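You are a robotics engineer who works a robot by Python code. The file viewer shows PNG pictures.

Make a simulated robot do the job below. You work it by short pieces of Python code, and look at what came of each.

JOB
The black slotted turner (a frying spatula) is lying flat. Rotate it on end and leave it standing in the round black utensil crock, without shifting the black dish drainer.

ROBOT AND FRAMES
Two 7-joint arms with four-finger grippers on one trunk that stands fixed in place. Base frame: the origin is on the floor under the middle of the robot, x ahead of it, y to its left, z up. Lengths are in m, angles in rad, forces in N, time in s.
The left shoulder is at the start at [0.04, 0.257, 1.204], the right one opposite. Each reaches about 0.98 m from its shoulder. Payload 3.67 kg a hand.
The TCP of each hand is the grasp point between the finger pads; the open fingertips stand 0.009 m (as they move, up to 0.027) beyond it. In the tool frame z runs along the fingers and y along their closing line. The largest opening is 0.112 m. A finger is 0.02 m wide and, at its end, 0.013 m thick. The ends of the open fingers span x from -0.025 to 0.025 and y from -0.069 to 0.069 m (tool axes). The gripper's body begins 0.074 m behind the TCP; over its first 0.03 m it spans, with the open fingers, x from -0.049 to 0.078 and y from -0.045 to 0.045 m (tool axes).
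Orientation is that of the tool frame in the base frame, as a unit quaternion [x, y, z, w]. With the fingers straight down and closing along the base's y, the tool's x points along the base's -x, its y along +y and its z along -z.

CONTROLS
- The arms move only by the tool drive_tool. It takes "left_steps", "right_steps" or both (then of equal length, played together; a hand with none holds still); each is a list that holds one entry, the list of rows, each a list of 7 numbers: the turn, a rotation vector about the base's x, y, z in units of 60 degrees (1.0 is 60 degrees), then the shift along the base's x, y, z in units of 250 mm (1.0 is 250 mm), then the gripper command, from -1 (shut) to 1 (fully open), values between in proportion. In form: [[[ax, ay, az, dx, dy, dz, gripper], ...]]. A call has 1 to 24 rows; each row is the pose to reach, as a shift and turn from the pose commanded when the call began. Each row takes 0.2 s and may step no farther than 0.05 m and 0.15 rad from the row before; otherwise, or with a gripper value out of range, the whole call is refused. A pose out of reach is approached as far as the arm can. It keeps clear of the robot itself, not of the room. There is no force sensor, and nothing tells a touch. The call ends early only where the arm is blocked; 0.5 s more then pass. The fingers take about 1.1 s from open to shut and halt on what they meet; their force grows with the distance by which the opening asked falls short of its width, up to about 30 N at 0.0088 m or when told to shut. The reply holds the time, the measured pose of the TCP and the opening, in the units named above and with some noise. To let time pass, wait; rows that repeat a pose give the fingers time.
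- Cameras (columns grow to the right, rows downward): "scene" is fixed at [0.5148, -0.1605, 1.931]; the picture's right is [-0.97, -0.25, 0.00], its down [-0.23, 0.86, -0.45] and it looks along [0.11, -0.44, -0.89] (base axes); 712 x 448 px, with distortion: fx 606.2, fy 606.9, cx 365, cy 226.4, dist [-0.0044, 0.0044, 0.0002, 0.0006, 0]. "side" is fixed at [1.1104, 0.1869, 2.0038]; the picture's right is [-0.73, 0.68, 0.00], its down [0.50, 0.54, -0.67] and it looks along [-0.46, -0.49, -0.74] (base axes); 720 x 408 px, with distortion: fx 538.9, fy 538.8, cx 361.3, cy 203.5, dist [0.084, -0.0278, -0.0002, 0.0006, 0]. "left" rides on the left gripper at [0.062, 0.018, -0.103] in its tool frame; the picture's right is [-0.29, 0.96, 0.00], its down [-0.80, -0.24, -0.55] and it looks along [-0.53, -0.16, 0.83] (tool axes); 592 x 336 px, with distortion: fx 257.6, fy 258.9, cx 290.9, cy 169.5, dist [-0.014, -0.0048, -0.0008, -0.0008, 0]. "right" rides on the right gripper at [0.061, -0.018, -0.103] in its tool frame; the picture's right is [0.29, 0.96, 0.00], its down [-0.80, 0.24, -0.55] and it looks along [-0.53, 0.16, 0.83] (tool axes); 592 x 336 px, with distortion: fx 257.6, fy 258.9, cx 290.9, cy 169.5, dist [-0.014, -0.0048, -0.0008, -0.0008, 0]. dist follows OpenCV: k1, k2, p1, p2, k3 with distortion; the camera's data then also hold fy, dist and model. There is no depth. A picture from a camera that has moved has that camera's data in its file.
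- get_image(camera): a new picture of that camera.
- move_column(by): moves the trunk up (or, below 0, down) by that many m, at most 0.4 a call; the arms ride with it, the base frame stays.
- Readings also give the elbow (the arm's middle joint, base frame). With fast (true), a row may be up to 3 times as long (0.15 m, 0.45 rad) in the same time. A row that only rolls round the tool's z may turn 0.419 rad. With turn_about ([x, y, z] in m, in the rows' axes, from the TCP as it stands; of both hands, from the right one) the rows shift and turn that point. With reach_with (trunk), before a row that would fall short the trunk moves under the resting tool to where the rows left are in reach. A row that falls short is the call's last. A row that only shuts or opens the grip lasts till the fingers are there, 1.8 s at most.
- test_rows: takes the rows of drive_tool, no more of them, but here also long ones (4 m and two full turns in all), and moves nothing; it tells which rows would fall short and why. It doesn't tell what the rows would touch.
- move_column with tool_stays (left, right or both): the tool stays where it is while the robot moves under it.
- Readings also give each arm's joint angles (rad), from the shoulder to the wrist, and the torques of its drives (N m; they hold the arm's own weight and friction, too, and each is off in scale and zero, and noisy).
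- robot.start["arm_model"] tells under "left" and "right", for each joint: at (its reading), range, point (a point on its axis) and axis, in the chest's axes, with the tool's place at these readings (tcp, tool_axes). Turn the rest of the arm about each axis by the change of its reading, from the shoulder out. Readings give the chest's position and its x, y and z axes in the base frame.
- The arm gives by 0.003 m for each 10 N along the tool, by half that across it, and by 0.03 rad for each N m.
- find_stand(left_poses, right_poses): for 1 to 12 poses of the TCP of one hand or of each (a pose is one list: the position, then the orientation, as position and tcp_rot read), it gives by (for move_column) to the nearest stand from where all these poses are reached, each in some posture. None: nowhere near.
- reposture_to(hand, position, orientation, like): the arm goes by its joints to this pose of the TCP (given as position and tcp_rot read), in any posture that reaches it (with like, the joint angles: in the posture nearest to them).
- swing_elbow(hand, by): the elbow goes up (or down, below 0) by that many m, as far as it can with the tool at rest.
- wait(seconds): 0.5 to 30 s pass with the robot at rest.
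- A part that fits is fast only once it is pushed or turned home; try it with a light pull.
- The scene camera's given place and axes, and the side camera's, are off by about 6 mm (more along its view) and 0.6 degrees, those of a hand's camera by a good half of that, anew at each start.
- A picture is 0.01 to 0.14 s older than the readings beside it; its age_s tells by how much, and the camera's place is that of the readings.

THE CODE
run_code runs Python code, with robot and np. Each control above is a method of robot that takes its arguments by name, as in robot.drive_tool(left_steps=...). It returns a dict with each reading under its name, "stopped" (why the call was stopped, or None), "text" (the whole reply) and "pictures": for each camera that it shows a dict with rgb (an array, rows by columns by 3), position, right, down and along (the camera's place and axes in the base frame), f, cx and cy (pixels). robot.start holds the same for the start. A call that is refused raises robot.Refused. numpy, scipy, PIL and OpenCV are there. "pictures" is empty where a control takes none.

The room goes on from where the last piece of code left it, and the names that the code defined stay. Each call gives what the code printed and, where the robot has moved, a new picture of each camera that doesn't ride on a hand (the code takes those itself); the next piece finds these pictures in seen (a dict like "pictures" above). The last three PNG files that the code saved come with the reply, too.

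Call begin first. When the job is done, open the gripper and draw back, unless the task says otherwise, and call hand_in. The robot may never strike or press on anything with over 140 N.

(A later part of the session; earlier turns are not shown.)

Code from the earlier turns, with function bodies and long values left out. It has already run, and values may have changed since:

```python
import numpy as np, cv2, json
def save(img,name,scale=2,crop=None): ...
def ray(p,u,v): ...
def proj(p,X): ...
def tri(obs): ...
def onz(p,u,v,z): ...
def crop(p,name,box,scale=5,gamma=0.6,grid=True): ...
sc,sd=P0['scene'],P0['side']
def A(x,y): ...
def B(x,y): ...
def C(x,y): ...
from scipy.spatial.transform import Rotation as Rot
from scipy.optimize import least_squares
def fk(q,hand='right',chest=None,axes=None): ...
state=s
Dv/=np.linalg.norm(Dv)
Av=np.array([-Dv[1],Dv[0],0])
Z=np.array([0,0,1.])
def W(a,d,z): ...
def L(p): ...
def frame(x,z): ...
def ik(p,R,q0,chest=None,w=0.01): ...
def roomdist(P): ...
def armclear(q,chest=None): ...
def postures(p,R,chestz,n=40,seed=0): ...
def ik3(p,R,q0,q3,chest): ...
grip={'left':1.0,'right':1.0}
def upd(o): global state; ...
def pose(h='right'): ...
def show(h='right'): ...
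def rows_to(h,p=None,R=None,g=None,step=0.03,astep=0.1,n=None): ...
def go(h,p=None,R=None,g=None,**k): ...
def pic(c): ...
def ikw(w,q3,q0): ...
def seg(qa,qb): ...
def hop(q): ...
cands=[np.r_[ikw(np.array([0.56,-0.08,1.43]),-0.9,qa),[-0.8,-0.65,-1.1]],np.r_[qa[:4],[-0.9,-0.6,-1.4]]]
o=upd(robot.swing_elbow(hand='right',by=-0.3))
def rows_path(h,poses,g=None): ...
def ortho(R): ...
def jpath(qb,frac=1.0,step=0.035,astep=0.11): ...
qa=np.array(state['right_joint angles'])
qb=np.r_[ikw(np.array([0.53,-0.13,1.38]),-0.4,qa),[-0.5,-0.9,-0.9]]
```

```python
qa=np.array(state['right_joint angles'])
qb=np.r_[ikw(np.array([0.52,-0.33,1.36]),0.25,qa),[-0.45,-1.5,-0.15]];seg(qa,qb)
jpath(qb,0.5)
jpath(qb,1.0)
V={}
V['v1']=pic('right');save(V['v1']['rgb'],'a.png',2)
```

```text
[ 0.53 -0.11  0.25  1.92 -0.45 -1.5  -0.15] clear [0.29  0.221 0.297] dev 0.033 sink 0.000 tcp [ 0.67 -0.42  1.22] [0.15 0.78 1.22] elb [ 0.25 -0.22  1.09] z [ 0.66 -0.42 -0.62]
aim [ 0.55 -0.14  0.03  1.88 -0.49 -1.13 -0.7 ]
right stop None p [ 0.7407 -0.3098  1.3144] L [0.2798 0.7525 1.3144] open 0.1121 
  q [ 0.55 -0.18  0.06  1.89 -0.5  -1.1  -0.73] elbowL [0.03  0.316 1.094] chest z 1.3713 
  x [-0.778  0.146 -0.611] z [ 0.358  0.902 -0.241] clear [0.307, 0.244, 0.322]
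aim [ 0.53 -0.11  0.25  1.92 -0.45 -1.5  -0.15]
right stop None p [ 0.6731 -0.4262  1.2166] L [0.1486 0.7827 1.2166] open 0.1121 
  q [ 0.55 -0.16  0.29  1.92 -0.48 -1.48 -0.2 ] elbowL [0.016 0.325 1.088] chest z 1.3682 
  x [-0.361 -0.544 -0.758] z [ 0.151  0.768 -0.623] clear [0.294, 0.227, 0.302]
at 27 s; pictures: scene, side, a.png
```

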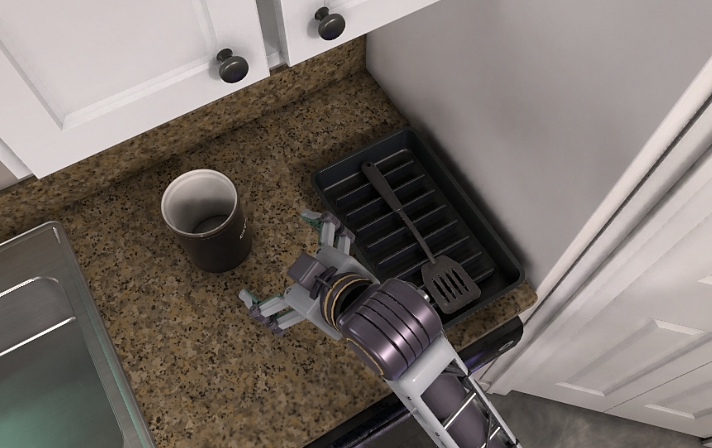

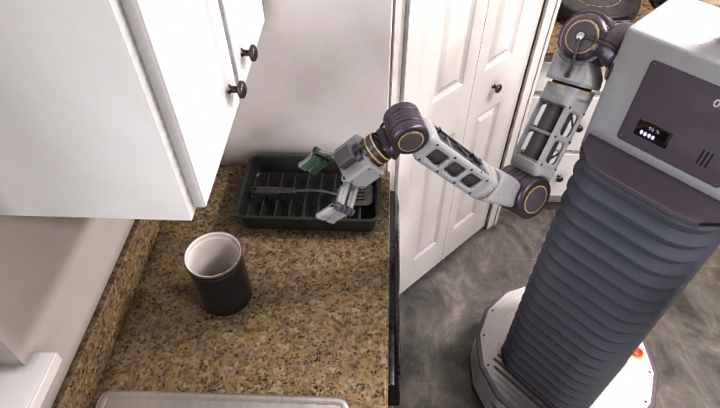

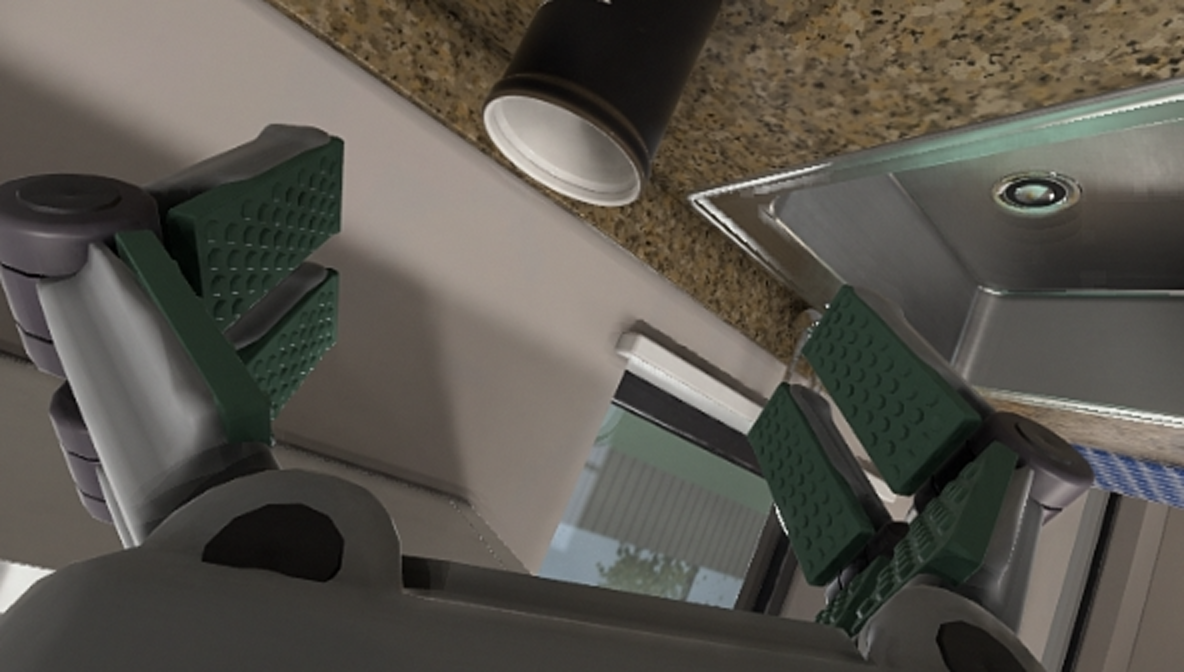

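```python
def Rp(pitch,yaw=0):
    pt=np.radians(pitch);yw=np.radians(yaw);dh=Dv*np.cos(yw)+Av*np.sin(yw)
    return frame(-dh*np.cos(pt)-Z*np.sin(pt),-Z*np.cos(pt)+dh*np.sin(pt))
def predict(p,R,n=8):
    q=np.array(state['right_joint angles']);p0,R0=pose();rv=Rot.from_matrix(R@R0.T).as_rotvec();cl=[]
    for t in np.arange(1,n+1)/n:
        q,e=ik(p0+(p-p0)*t,Rot.from_rotvec(rv*t).as_matrix()@R0,q);cl.append(armclear(q))
    print('pred',q.round(2),round(e,3),np.min(cl,0),L(fk(q)[2][3]).round(2))
    print(robot.test_rows(right_steps=[rows_to('right',p,R)])['text'])
p=W(0.19,0.90,1.19);R=Rp(35,15)
predict(p,R)
go('right',p,R)
V['v2']=pic('right');save(V['v2']['rgb'],'a.png',2)
```

```text
pred [ 0.98 -0.02  0.45  1.21 -0.45 -1.48  0.01] 0.0 [0.286 0.114 0.294] [0.05 0.43 1.2 ]
every row is in reach
right stop None p [ 0.788  -0.4742  1.1899] L [0.1921 0.8994 1.1899] open 0.1121 
  q [ 0.97 -0.03  0.46  1.24 -0.46 -1.5  -0.  ] elbowL [0.047 0.431 1.198] chest z 1.368 
  x [-0.216 -0.793 -0.569] z [ 0.147  0.55  -0.822] clear [0.288, 0.116, 0.309]
at 29 s; pictures: scene, side, a.png
```

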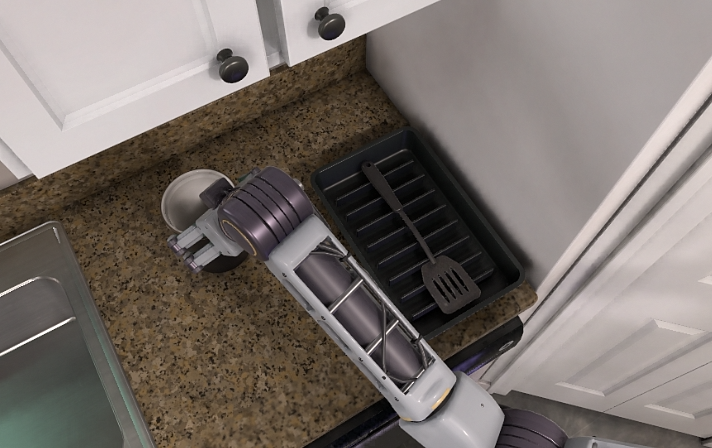

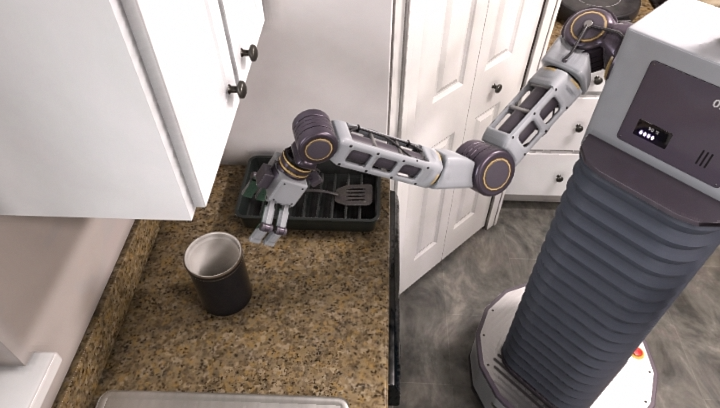

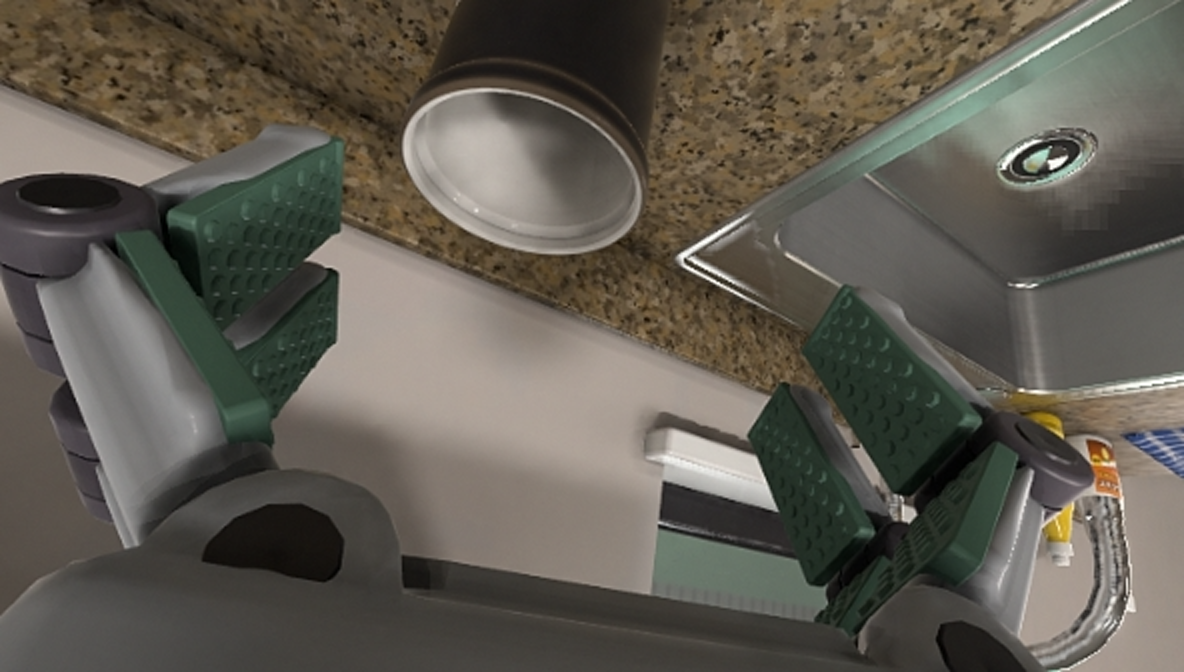

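```python
p=W(0.12,0.87,1.14);R=Rp(10,0)
predict(p,R)
go('right',p,R)
V['v3']=pic('right');save(V['v3']['rgb'],'a.png',2)
p=W(0.02,0.78,1.10);R=Rp(5,0)
predict(p,R)
go('right',p,R)
V['v4']=pic('right');crop(V['v4'],'b.png',(0,0,592,336),2,grid=False)
predict(W(-0.078,0.80,1.0),Rp(0,0))
```

```text
pred [ 1.07  0.05  0.57  1.03 -0.54 -1.81  0.18] 0.0 [0.258 0.084 0.294] [0.03 0.46 1.22]
every row is in reach
right stop None p [ 0.7172 -0.506   1.1403] L [0.1205 0.8694 1.1403] open 0.1121 
  q [ 1.05  0.05  0.56  1.07 -0.54 -1.83  0.17] elbowL [0.032 0.46  1.218] chest z 1.368 
  x [ 0.003 -0.984 -0.175] z [ 0.     0.175 -0.985] clear [0.258, 0.084, 0.297]
pred [ 0.81 -0.07  0.7   1.54 -0.61 -2.01 -0.07] 0.0 [0.22  0.093 0.255] [0.03 0.4  1.14]
every row is in reach
right stop None p [ 0.5827 -0.5177  1.0986] L [0.0201 0.7792 1.0986] open 0.1121 
  q [ 0.79 -0.06  0.69  1.56 -0.58 -2.02 -0.07] elbowL [0.024 0.4   1.138] chest z 1.3692 
  x [-0.002 -0.996 -0.09 ] z [ 0.001  0.09  -0.996] clear [0.215, 0.16, 0.258]
pred [ 0.71  0.08  0.85  1.38 -0.49 -1.9  -0.16] 0.0 [0.122 0.165 0.155] [-0.03  0.41  1.12]
every row is in reach
at 33 s; pictures: scene, side, a.png, b.png
```

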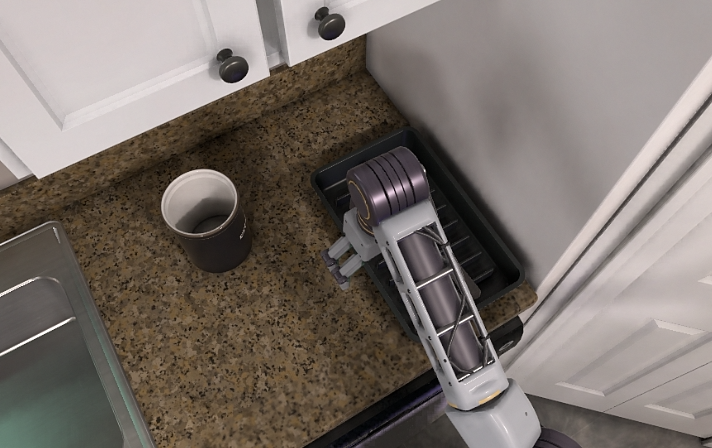

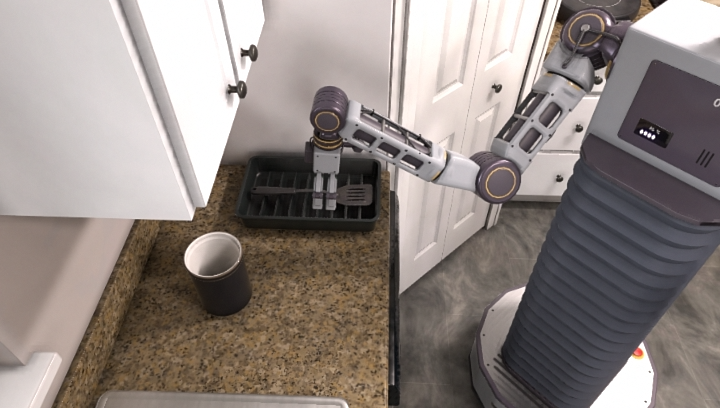

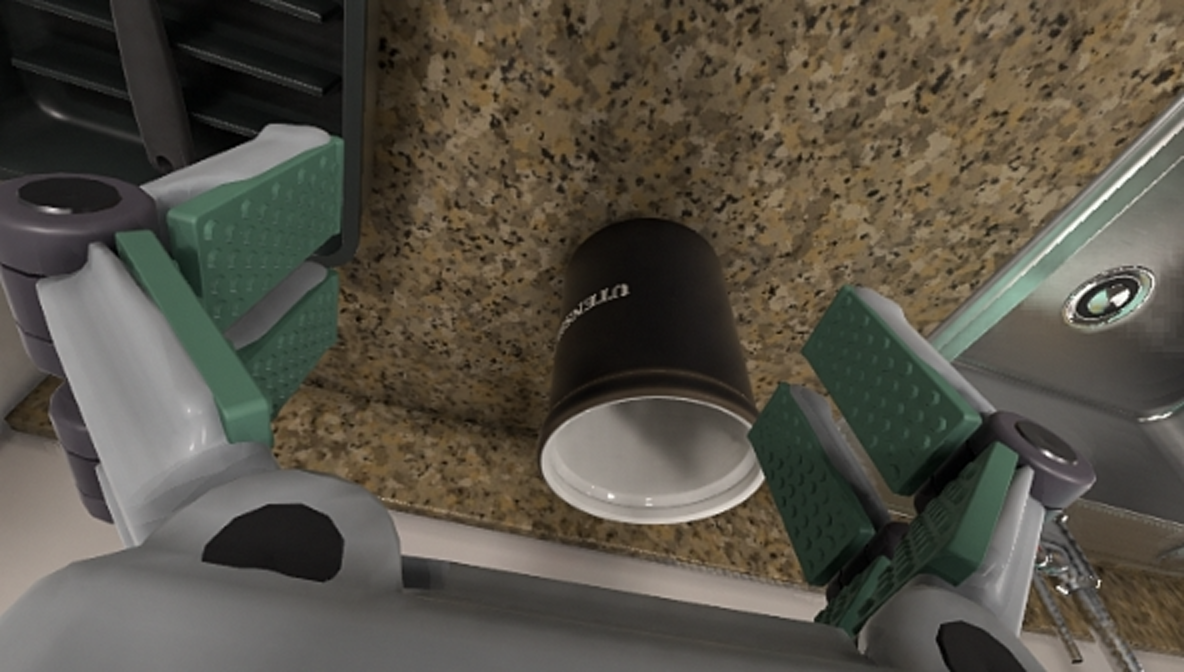

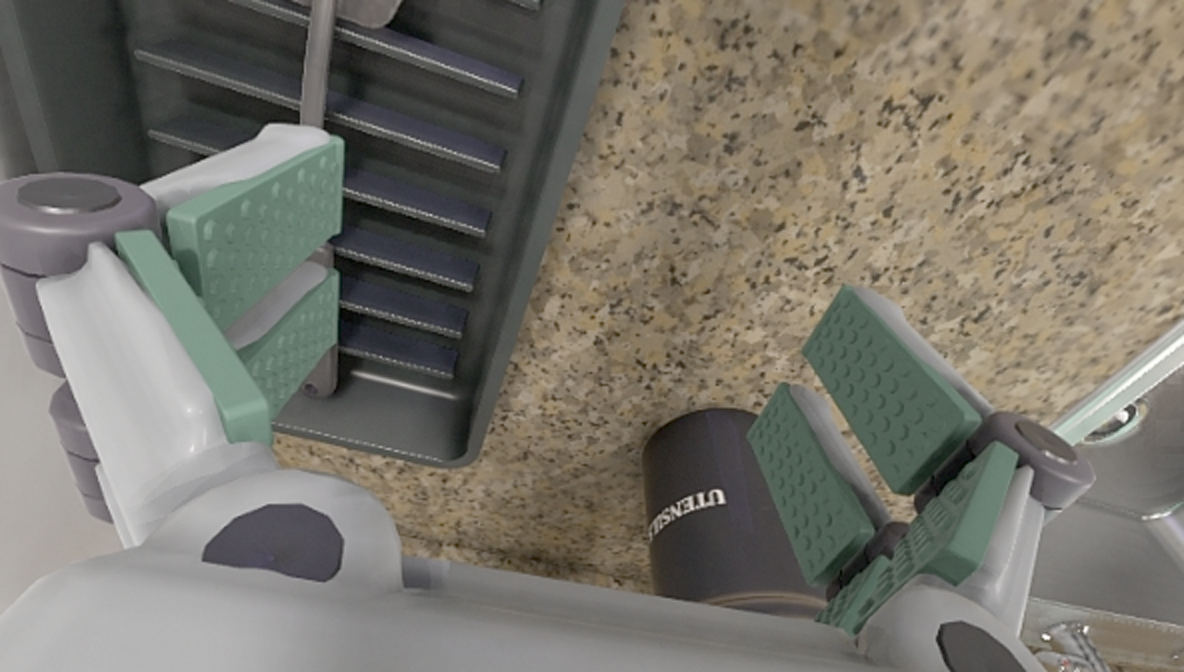

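```python
o=upd(robot.swing_elbow(hand='right',by=0.06));show()
p=W(-0.06,0.74,1.09);R=Rp(8,0)
predict(p,R)
go('right',p,R)
V['v5']=pic('right');crop(V['v5'],'a.png',(0,0,592,336),2,grid=False)
p=W(0.03,0.80,1.08);R=Rp(15,-65)
predict(p,R)
```

```text
right stop None p [ 0.5828 -0.5175  1.0983] L [0.0203 0.7791 1.0983] open 0.1121 
  q [ 1.02 -0.26  1.    1.55 -0.96 -1.84 -0.27] elbowL [0.095 0.38  1.204] chest z 1.3707 
  x [ 0.    -0.996 -0.086] z [-0.     0.086 -0.996] clear [0.216, 0.158, 0.26]
pred [ 0.91 -0.28  1.04  1.8  -0.91 -1.84 -0.45] 0.0 [0.14  0.165 0.244] [0.09 0.36 1.17]
every row is in reach
right stop None p [ 0.4995 -0.5493  1.0921] L [-0.0598  0.74    1.0921] open 0.1121 
  q [ 0.92 -0.29  1.04  1.82 -0.92 -1.84 -0.47] elbowL [0.087 0.364 1.174] chest z 1.3686 
  x [-0.003 -0.99  -0.142] z [-0.002  0.142 -0.99 ] clear [0.136, 0.216, 0.249]
pred [ 1.07 -0.28  1.03  1.36 -1.22 -1.66  0.97] 0.0 [0.154 0.169 0.232] [0.1  0.38 1.22]
every row is in reach
at 35 s; pictures: scene, side, a.png
```

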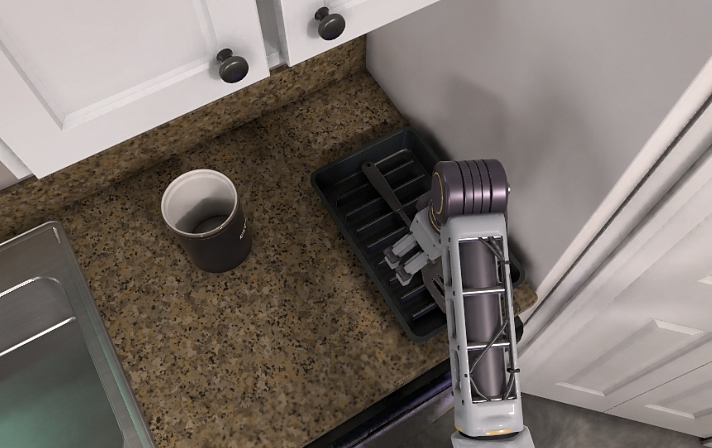

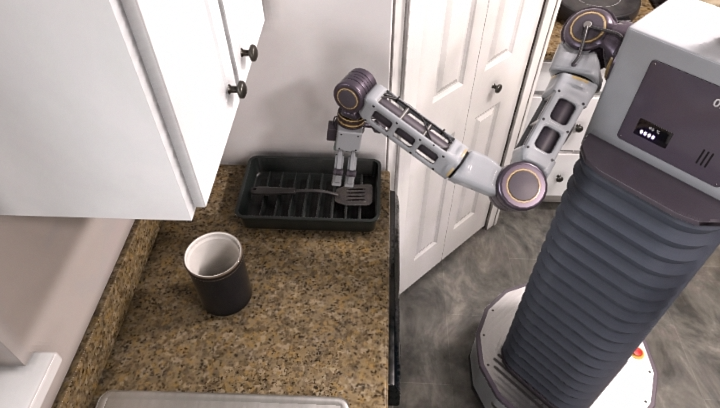

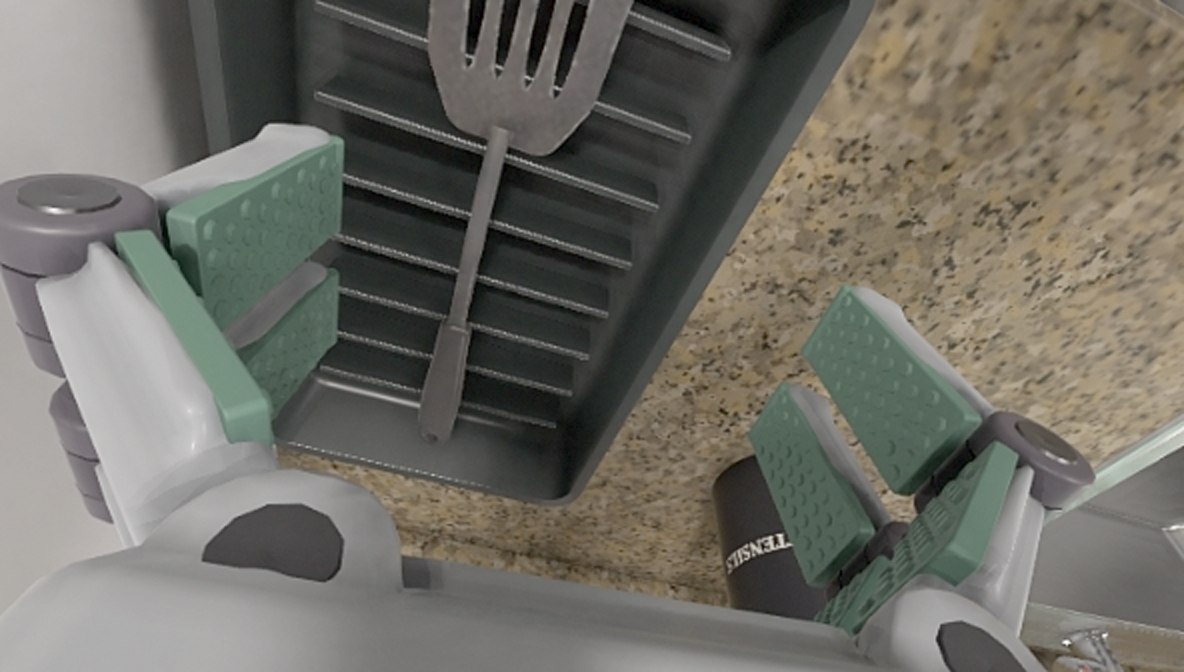

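```python
go('right',p,R)
V['v6']=pic('right');crop(V['v6'],'a.png',(0,0,592,336),2,grid=False)
p=W(0.07,0.81,1.04);R=Rp(15,-72)
predict(p,R)
go('right',p,R)
V['v7']=pic('right');crop(V['v7'],'b.png',(0,0,592,336),2,grid=False)
```

```text
right stop None p [ 0.604  -0.526   1.0809] L [0.0286 0.8004 1.0809] open 0.1121 
  q [ 1.06 -0.29  1.03  1.39 -1.22 -1.67  0.96] elbowL [0.102 0.383 1.217] chest z 1.3689 
  x [ 0.877 -0.405 -0.259] z [-0.235  0.108 -0.966] clear [0.248, 0.168, 0.236]
pred [ 1.08 -0.25  1.05  1.16 -1.23 -1.62  1.23] 0.0 [0.255 0.17  0.192] [0.1  0.39 1.22]
every row is in reach
right stop None p [ 0.639  -0.5025  1.0381] L [0.0696 0.8099 1.0381] open 0.1121 
  q [ 1.07 -0.26  1.05  1.2  -1.22 -1.62  1.22] elbowL [0.098 0.389 1.215] chest z 1.3688 
  x [ 0.918 -0.301 -0.26 ] z [-0.248  0.08  -0.966] clear [0.291, 0.184, 0.195]
at 39 s; pictures: scene, side, a.png, b.png
```

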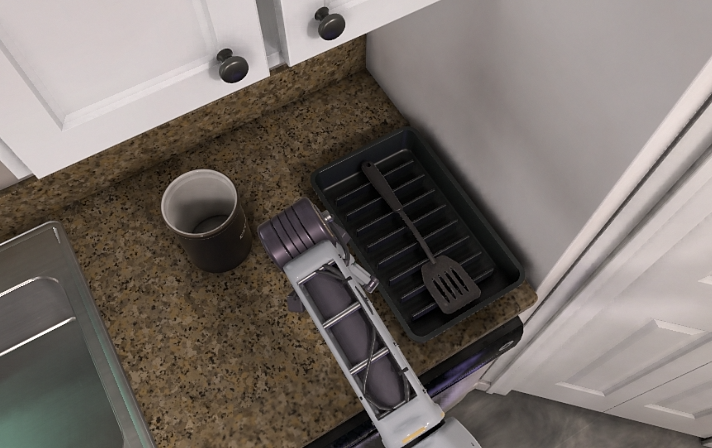

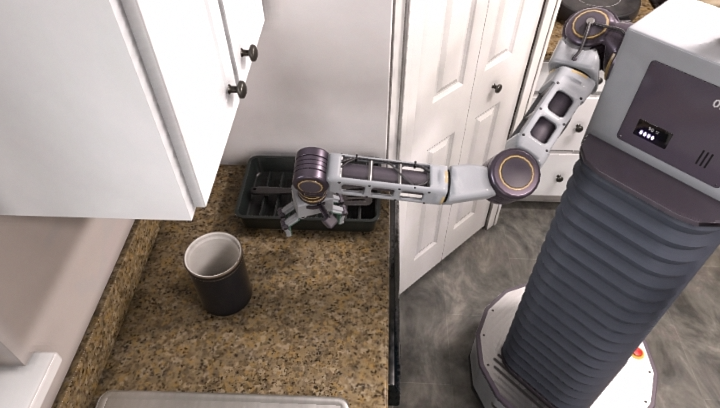

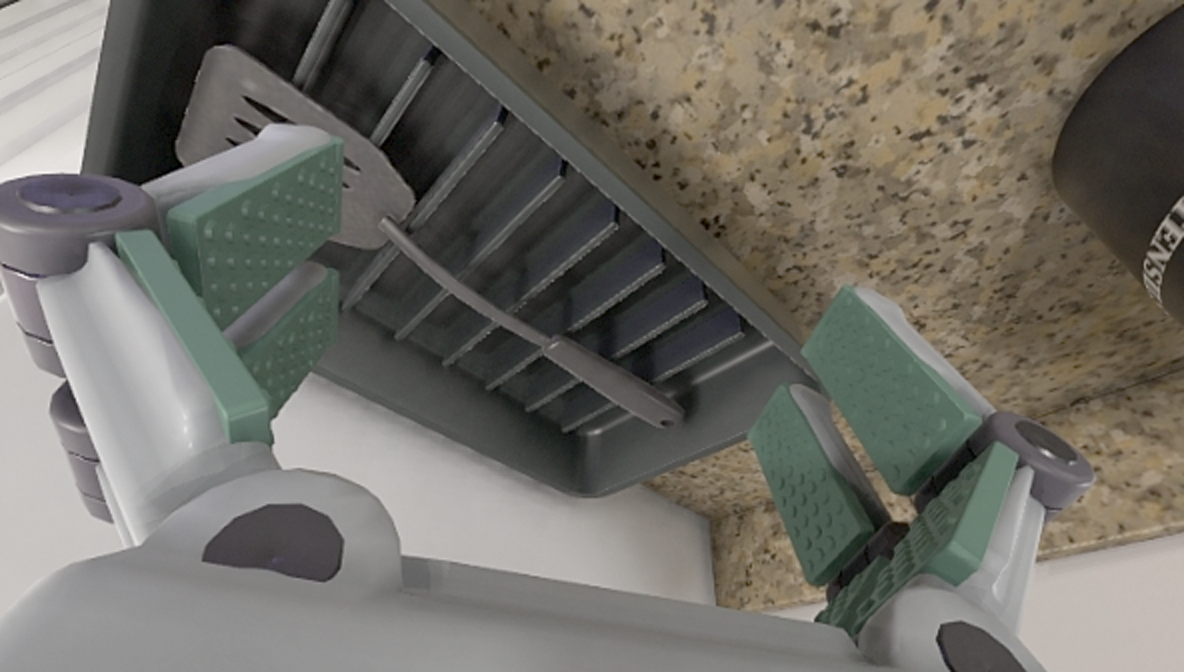

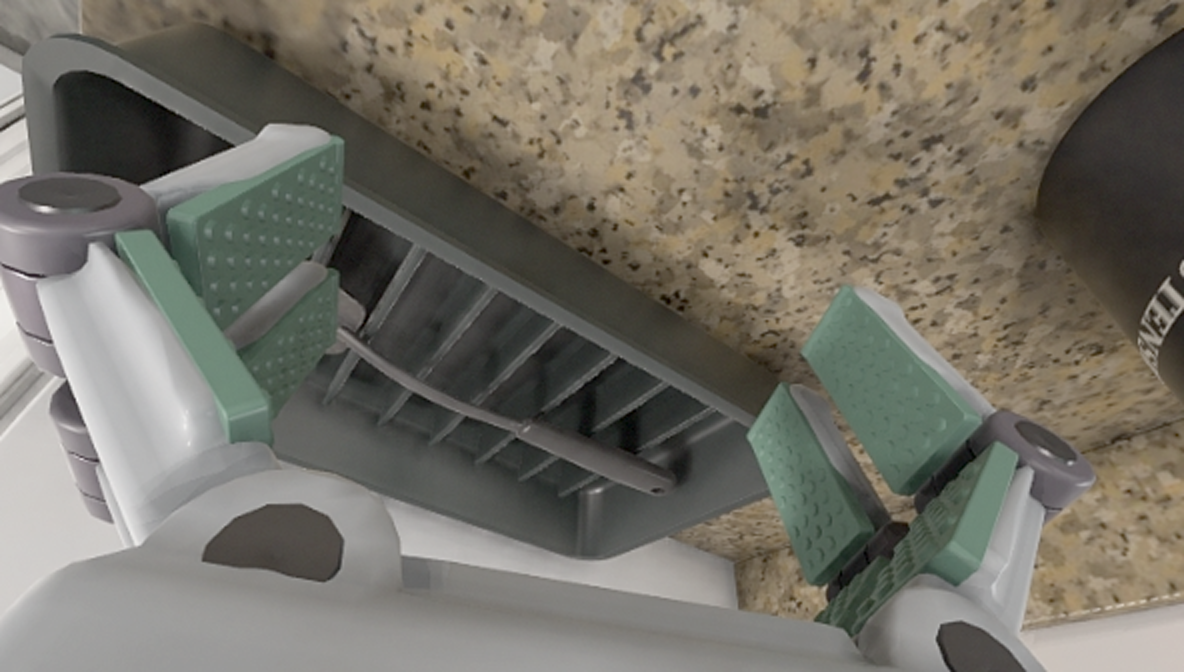

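```python
V['sc']=sc;V['sd']=sd
res=0.001;a0,a1,d0,d1=0.03,0.45,0.62,1.2
aa,dd=np.meshgrid(np.arange(a0,a1,res),np.arange(d0,d1,res))
def rect(p,z=0.93):
    X=aa[...,None]*Av+dd[...,None]*Dv+z*Z
    Xc=(X.reshape(-1,3)-p['position'])@np.array([p['right'],p['down'],p['along']]).T
    x=Xc[:,0]/Xc[:,2];y=Xc[:,1]/Xc[:,2];r2_=x*x+y*y;k=p['dist']
    f=1+k[0]*r2_+k[1]*r2_**2
    u=p['f']*(x*f+2*k[2]*x*y+k[3]*(r2_+2*x*x))+p['cx'];v=p['fy']*(y*f+k[2]*(r2_+2*y*y)+2*k[3]*x*y)+p['cy']
    u[(Xc[:,2]<0.02)|(r2_>2.2)]=-10
    return cv2.remap(p['rgb'],u.reshape(aa.shape).astype(np.float32),v.reshape(aa.shape).astype(np.float32),cv2.INTER_CUBIC)
RI={k:rect(p) for k,p in V.items()}
ks=list(RI);print(ks)
im=np.concatenate([np.concatenate([RI[k] for k in ks[:5]],1),np.concatenate([RI[k] for k in ks[5:]]+[0*RI['v1']],1)],0)
save(im,'a.png',0.75)
```

```text
['v1', 'v2', 'v3', 'v4', 'v5', 'v6', 'v7', 'sc', 'sd']
at 39 s; pictures: a.png
```

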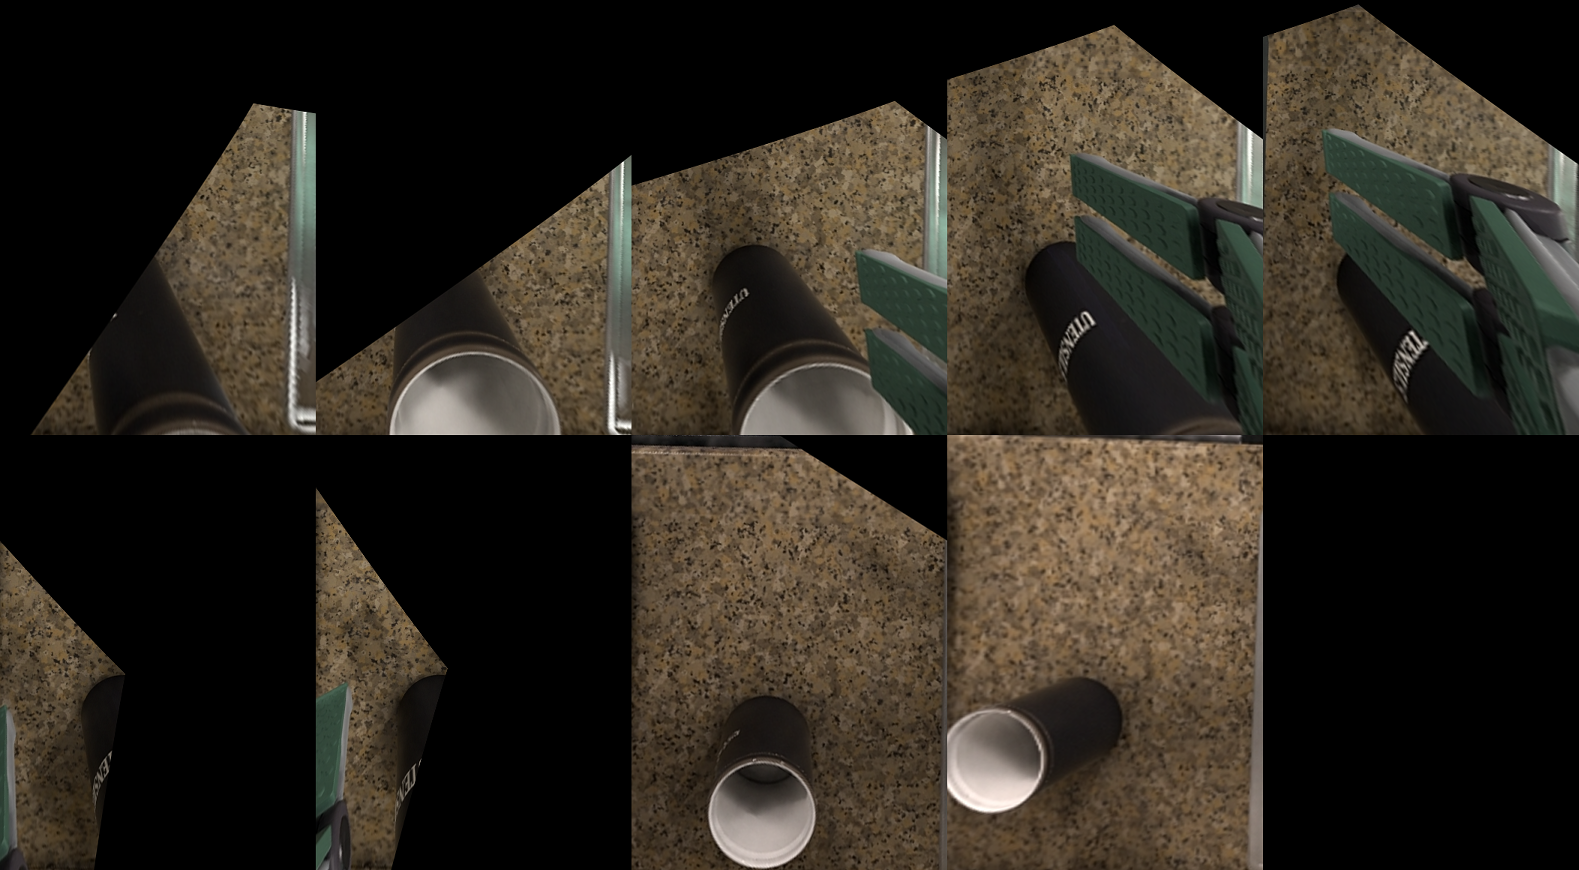

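```python
def prep(im):
    g=cv2.cvtColor(im,cv2.COLOR_RGB2GRAY).astype(np.float32)
    return cv2.GaussianBlur(g,(0,0),1.3)-cv2.GaussianBlur(g,(0,0),8)
def okmask(im):
    f=cv2.GaussianBlur(im.astype(np.float32),(0,0),2.5)
    return ((f[...,0]>f[...,2]*1.3)&(f[...,0]>f[...,1]*1.03)&(f[...,0]>45))
G={k:prep(RI[k]) for k in ks};MK={k:okmask(RI[k]) for k in ks}
tracks=[];h=20;S=32
for y in range(h+2,aa.shape[0]-h-2,25):
  for x in range(h+2,aa.shape[1]-h-2,25):
    if MK['sc'][y-h:y+h+1,x-h:x+h+1].mean()<0.9: continue
    t=G['sc'][y-h:y+h+1,x-h:x+h+1];tr={'sc':(x,y)}
    for k in ks:
        if k=='sc': continue
        y0,x0=max(0,y-h-S),max(0,x-h-S)
        m=cv2.matchTemplate(G[k][y0:y+h+S+1,x0:x+h+S+1],t,cv2.TM_CCOEFF_NORMED)
        _,mx,_,(i,j)=cv2.minMaxLoc(m)
        if mx<0.62 or i in(0,m.shape[1]-1) or j in (0,m.shape[0]-1): continue
        di=0.5*(m[j,i-1]-m[j,i+1])/(m[j,i-1]-2*mx+m[j,i+1]);dj=0.5*(m[j-1,i]-m[j+1,i])/(m[j-1,i]-2*mx+m[j+1,i])
        if MK[k][y0+j:y0+j+2*h+1,x0+i:x0+i+2*h+1].mean()<0.9: continue
        tr[k]=(x0+i+h+di,y0+j+h+dj)
    if len(tr)>1: tracks.append(tr)
for k in ks:
    d=np.array([np.array(t[k])-t['sc'] for t in tracks if k in t]);print(k,len(d),np.median(d,0).round(1) if len(d) else '',d.std(0).round(1) if len(d) else '')
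TR=[{k:proj(V[k],W(a0+v[0]*res,d0+v[1]*res,0.93))[0] for k,v in t.items()} for t in tracks]
crop(V['v5'],'a.png',(140,0,380,240),5)
crop(V['v6'],'b.png',(150,60,390,240),5)
crop(V['v7'],'c.png',(150,120,390,270),5)
```

```text
v1 35 [-26.8 -26.6] [1.6 3.2]
v2 40 [-22.5 -22.2] [3.4 3.6]
v3 96 [-18.5 -18.9] [4.7 3.8]
v4 107 [-19.3 -19. ] [4.6 5.6]
v5 64 [-23.1 -19.7] [3.4 4.2]
v6 17 [-10.1 -26.7] [1.5 2.4]
v7 23 [ -7.4 -25.2] [2.  3.5]
sc 243 [0. 0.] [0. 0.]
sd 230 [  0.2 -21.6] [3.2 2.7]
at 39 s; pictures: a.png, b.png, c.png
```

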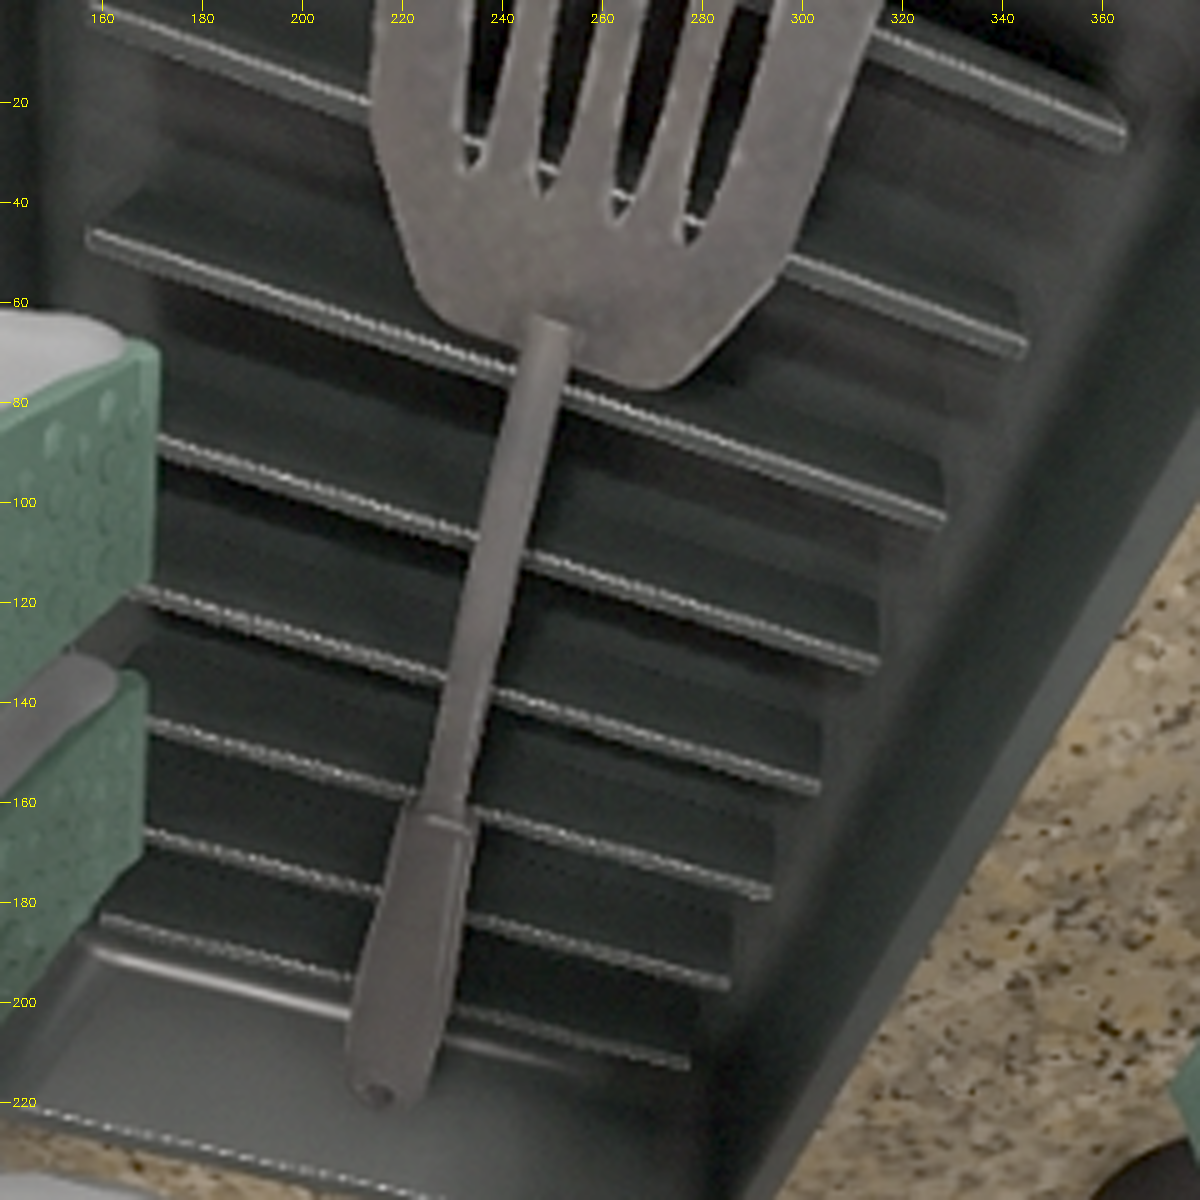

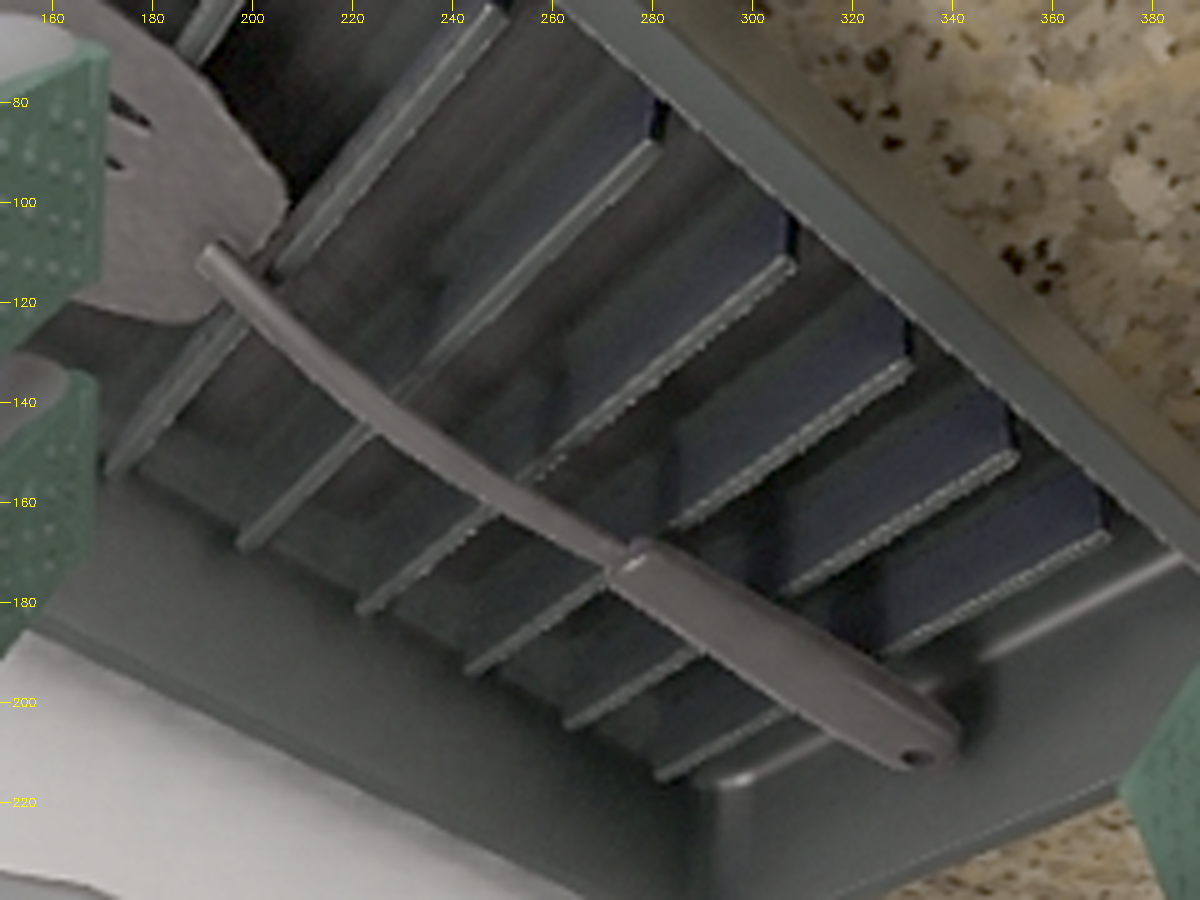

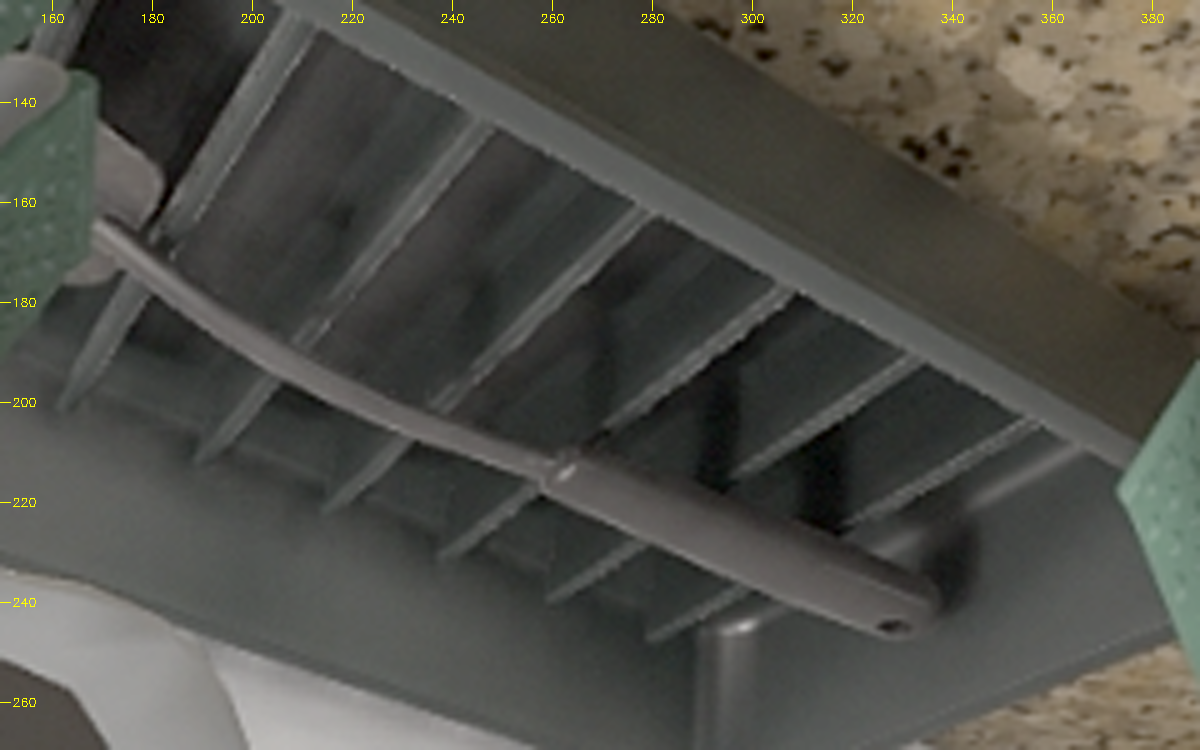

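```python
def cr(x0,y0,sc_=5): return lambda x,y:(x0+x/sc_-.5,y0+y/sc_-.5)
c5,c6,c7=cr(140,0),cr(150,60),cr(150,120)
MP={
'hole':{'sc':A(341,249),'sd':B(508,293),'v5':c5(379,1096),'v6':c6(917,757),'v7':c7(894,627),'v3':(165/2-.5,162/2-.5),'v4':(313/2-.5,390/2-.5)},
'hend':{'sc':A(493,474),'sd':B(752,299),'v5':c5(442,820),'v6':c6(626,568),'v7':c7(557,478)},
'neck':{'sc':A(672,742),'sd':B(1010,327),'v5':c5(552,321),'v6':c6(205,256)},
'slotA':{'sc':A(662,815),'sd':B(1064,359),'v5':c5(689,247),'v6':c6(152,127)},
'slotD':{'sc':A(757,765),'sd':B(1070,296),'v5':c5(470,170)},
'r1m':{'sc':A(568,230),'sd':B(602,190),'v5':c5(100,917),'v6':c6(658,778),'v7':c7(648,640)},
'r2m':{'sc':A(622,299),'sd':B(680,192),'v6':c6(568,726),'v7':c7(549,601)},
'r3m':{'sc':A(675,374),'sd':B(758,194),'v6':c6(470,672),'v7':c7(441,560)},
'r4m':{'sc':A(729,452),'sd':B(838,198),'v6':c6(362,612),'v7':c7(326,513)},
'r5m':{'sc':A(788,528),'sd':B(917,201),'v6':c6(241,548),'v7':c7(198,462)},
'r6m':{'sc':A(846,606),'sd':B(996,203),'v5':c5(88,236),'v6':c6(112,473),'v7':c7(62,408)},
'r1p':{'sc':A(182,430),'v5':c5(688,1063),'v6':c6(1106,537)},
'r2p':{'sc':A(233,507),'v5':c5(728,985),'v6':c6(1015,457)},
'r3p':{'sc':A(284,584),'v5':c5(770,893),'v6':c6(907,367)},
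'r4p':{'sc':A(337,664),'v5':c5(820,788),'v6':c6(790,263)},
'r5p':{'sc':A(388,746),'v5':c5(880,665),'v6':c6(655,145)},
'r6p':{'sc':A(446,830),'v5':c5(945,520),'v6':c6(497,10)},
'knob1':{'sc':(467/2-.5,137/2-.5),'sd':(484/2-.5,179/2-.5)},
'knob2':{'sc':(662/2-.5,52/2-.5),'sd':(507/2-.5,105/2-.5)},
'cab':{'sc':(76/2-.5,357/2-.5),'sd':(411/2-.5,413/2-.5)},
'tipmid':{'sc':A(820,955),'sd':B(1216,328)},
}
def adj(p,x):
    Rc=np.array([p['right'],p['down'],p['along']]).T
    q=dict(p);q['position']=p['position']+Rc@x[:3];R2=ortho(Rc)@Rot.from_rotvec(x[3:]).as_matrix()
    q['right'],q['down'],q['along']=R2.T;return q
hk=[k for k in ks if k[0]=='v']
def cams(x):
    c={'sc':adj(sc,x[1:7]),'sd':adj(sd,x[7:13])}
    for i,k in enumerate(hk): c[k]=adj(V[k],x[13:19]+x[19+6*i:25+6*i])
    return c
def und(p,uv):
    K=np.array([[p['f'],0,p['cx']],[0,p['fy'],p['cy']],[0,0,1]])
    return np.r_[cv2.undistortPoints(np.array([[uv]],float),K,np.array(p['dist'],float))[0,0],1]
obs=[(i,k,und(V[k],uv)) for i,t in enumerate(TR) for k,uv in t.items()]
oi=np.array([o[0] for o in obs]);ok_=np.array([ks.index(o[1]) for o in obs]);on=np.array([o[2] for o in obs])
mobs={n:[(k,und(V[k],uv)) for k,uv in d.items()] for n,d in MP.items()}
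def mtri(c,ob):
    A_=np.zeros((3,3));b=np.zeros(3);rs=[]
    for k,n in ob:
        p=c[k];d=n[0]*p['right']+n[1]*p['down']+p['along'];d/=np.linalg.norm(d);w=1/0.0015 if k[0]=='s' else 1/0.0008
        M=(np.eye(3)-np.outer(d,d))*w;A_+=M*w;b+=w*M@p['position'];rs.append((p['position'],M))
    X=np.linalg.solve(A_,b);return X,np.concatenate([M@(X-o) for o,M in rs])
sig=np.r_[1,[.006,.006,.012],[.0105]*3,[.006,.006,.012],[.0105]*3,[.0035]*3,[.006]*3,np.tile([.0006]*3+[.003]*3,len(hk))]
x0=np.zeros(len(sig));x0[0]=0.92
def resid(x):
    c=cams(x);Rs=np.array([np.array([c[k]['right'],c[k]['down'],c[k]['along']]).T for k in ks]);Os=np.array([c[k]['position'] for k in ks])
    d=np.einsum('nij,nj->ni',Rs[ok_],on);o=Os[ok_];X=(o+d*((x[0]-o[:,2])/d[:,2])[:,None])[:,:2]
    m=np.stack([np.bincount(oi,X[:,j])/np.bincount(oi) for j in(0,1)],1)
    return np.r_[((X-m[oi])/0.0012).ravel(),np.concatenate([mtri(c,ob)[1] for ob in mobs.values()]),(x-x0)/sig]
o=least_squares(resid,x0,loss='soft_l1',x_scale=np.minimum(sig,0.01));xs=o.x
print('counter z',xs[0].round(4));print('sc',xs[1:7].round(4),'sd',xs[7:13].round(4),'hand',xs[13:19].round(4));print(xs[19:].reshape(-1,6).round(4))
print('plane rms mm',1.2*np.sqrt(np.mean(o.fun[:2*len(obs)]**2)))
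cov=np.linalg.inv(o.jac.T@o.jac);print('sd',np.sqrt(np.diag(cov))[[0,13,14,15,16,17,18]].round(4))
CC=cams(xs);T={}
for n,ob in mobs.items():
    X,r_=mtri(CC,ob);T[n]=X;print(n,L(X).round(4),np.abs(r_).max().round(1))
```

```text
counter z 0.9138
sc [ 0.0029  0.0041  0.007  -0.0074  0.0135  0.0036] sd [ 0.0025 -0.0031 -0.0034 -0.0006 -0.0076 -0.0043] hand [ 0.0015 -0.0001  0.0013  0.0008 -0.0041  0.0025]
[[ 0.      0.      0.0002 -0.0023 -0.     -0.0004]
 [ 0.0001 -0.0001 -0.0002  0.0022  0.0023 -0.0008]
 [ 0.     -0.      0.0003  0.0009 -0.0015  0.0003]
 [-0.0004 -0.0001 -0.0002  0.0006 -0.0012  0.0003]
 [ 0.0002  0.0001 -0.     -0.001  -0.0002 -0.001 ]
 [-0.0001  0.0001 -0.0001 -0.0012 -0.0011  0.0018]
 [ 0.0001 -0.      0.      0.0009  0.001   0.0007]]
plane rms mm 0.6099068806769014
sd [0.0023 0.0008 0.0014 0.0013 0.0019 0.0028 0.0023]
hole [-0.1073  0.9848  0.9586] 1.1
hend [-0.1036  0.876   0.9578] 0.9
neck [-0.1008  0.76    0.9461] 0.3
slotA [-0.08    0.7391  0.9469] 2.2
slotD [-0.1178  0.7363  0.9516] 1.8
r1m [-0.1909  0.9552  0.9427] 0.3
r2m [-0.1912  0.9193  0.9415] 0.4
r3m [-0.189   0.882   0.9423] 0.4
r4m [-0.1867  0.8447  0.9426] 0.3
r5m [-0.1866  0.8076  0.942 ] 0.4
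r6m [-0.1851  0.771   0.942 ] 0.5
r1p [-0.0234  0.9605  0.9429] 1.1
r2p [-0.0215  0.9235  0.9436] 1.0
r3p [-0.0207  0.8867  0.9434] 0.8
r4p [-0.0193  0.8503  0.9427] 0.6
r5p [-0.0177  0.8135  0.9424] 0.5
r6p [-0.017   0.7766  0.9419] 0.2
knob1 [0.1167 0.9012 1.4438] 0.3
knob2 [0.0043 0.8969 1.4452] 0.1
cab [0.3378 0.9315 1.3845] 0.0
tipmid [-0.0945  0.668   0.954 ] 0.3
at 39 s; pictures: none, as the robot has not moved
```

```python
def fix(p,name):
    return adj(p,{'scene':xs[1:7],'side':xs[7:13],'right':xs[13:19]}[name])
def cpic(c): return fix(pic(c),c)
def onplane(p,uv,X0,n):
    o,d=ray(p,*uv);return o+d*((X0-o)@n)/(d@n)
ax=T['hole']-T['neck'];ax[2]=0;ax/=np.linalg.norm(ax);nn=np.cross(Z,ax);print('axis',L(ax),np.degrees(np.arctan2(L(ax)[0],L(ax)[1])))
for k,cf,l in (('v7',c7,[(100,232),(150,268),(200,310),(250,345),(300,372),(350,397),(400,420),(450,437),(500,457),(545,473),(700,530),(850,588),(935,615)]),('v6',c6,[(205,256),(250,300),(300,350),(350,392),(400,427),(450,462),(500,493),(550,522),(600,551),(750,645),(880,720),(950,757)])):
    print(k,[tuple(L(onplane(CC[k],cf(*uv),T['neck'],nn))[1:].round(4).tolist()) for uv in l])
# widths from v5
for (a_,b_,z) in [((515,370),(570,380),0.95),((475,540),(525,550),0.957),((447,678),(492,686),0.957),((430,790),(466,795),0.955),((402,815),(476,825),0.953),((350,1020),(443,1035),0.953)]:
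    Xa,Xb=onz(CC['v5'],*c5(*a_),z),onz(CC['v5'],*c5(*b_),z);print(L((Xa+Xb)/2).round(4),abs((Xa-Xb)@nn).round(4))
crop(V['v2'],'a.png',(185,15,345,140),7,gamma=0.8)
crop(V['v3'],'b.png',(255,100,400,270),6,gamma=0.7)
crop(V['v1'],'c.png',(230,25,340,115),9,gamma=0.8)
```

```text
axis [-0.02882256  0.99958454  0.        ] -1.6516396833841884
v7 [(0.7611, 0.9464), (0.7732, 0.9496), (0.7859, 0.9542), (0.7983, 0.9573), (0.8104, 0.9586), (0.8226, 0.9594), (0.8351, 0.9597), (0.8476, 0.9586), (0.8608, 0.9582), (0.873, 0.9574), (0.9186, 0.9546), (0.9687, 0.9525), (1.0002, 0.9494)]
v6 [(0.76, 0.9461), (0.7718, 0.9499), (0.7852, 0.9545), (0.7983, 0.9571), (0.8114, 0.9579), (0.8249, 0.9587), (0.8387, 0.9585), (0.8531, 0.9578), (0.8682, 0.9569), (0.9184, 0.9564), (0.9687, 0.9537), (0.9992, 0.9509)]
[-0.1004  0.7685  0.95  ] 0.0101
[-0.1017  0.8013  0.957 ] 0.0098
[-0.103   0.8356  0.957 ] 0.0095
[-0.1036  0.8694  0.955 ] 0.0082
[-0.1048  0.8803  0.953 ] 0.0173
[-0.1067  0.9604  0.953 ] 0.0256
at 39 s; pictures: a.png, b.png, c.png
```

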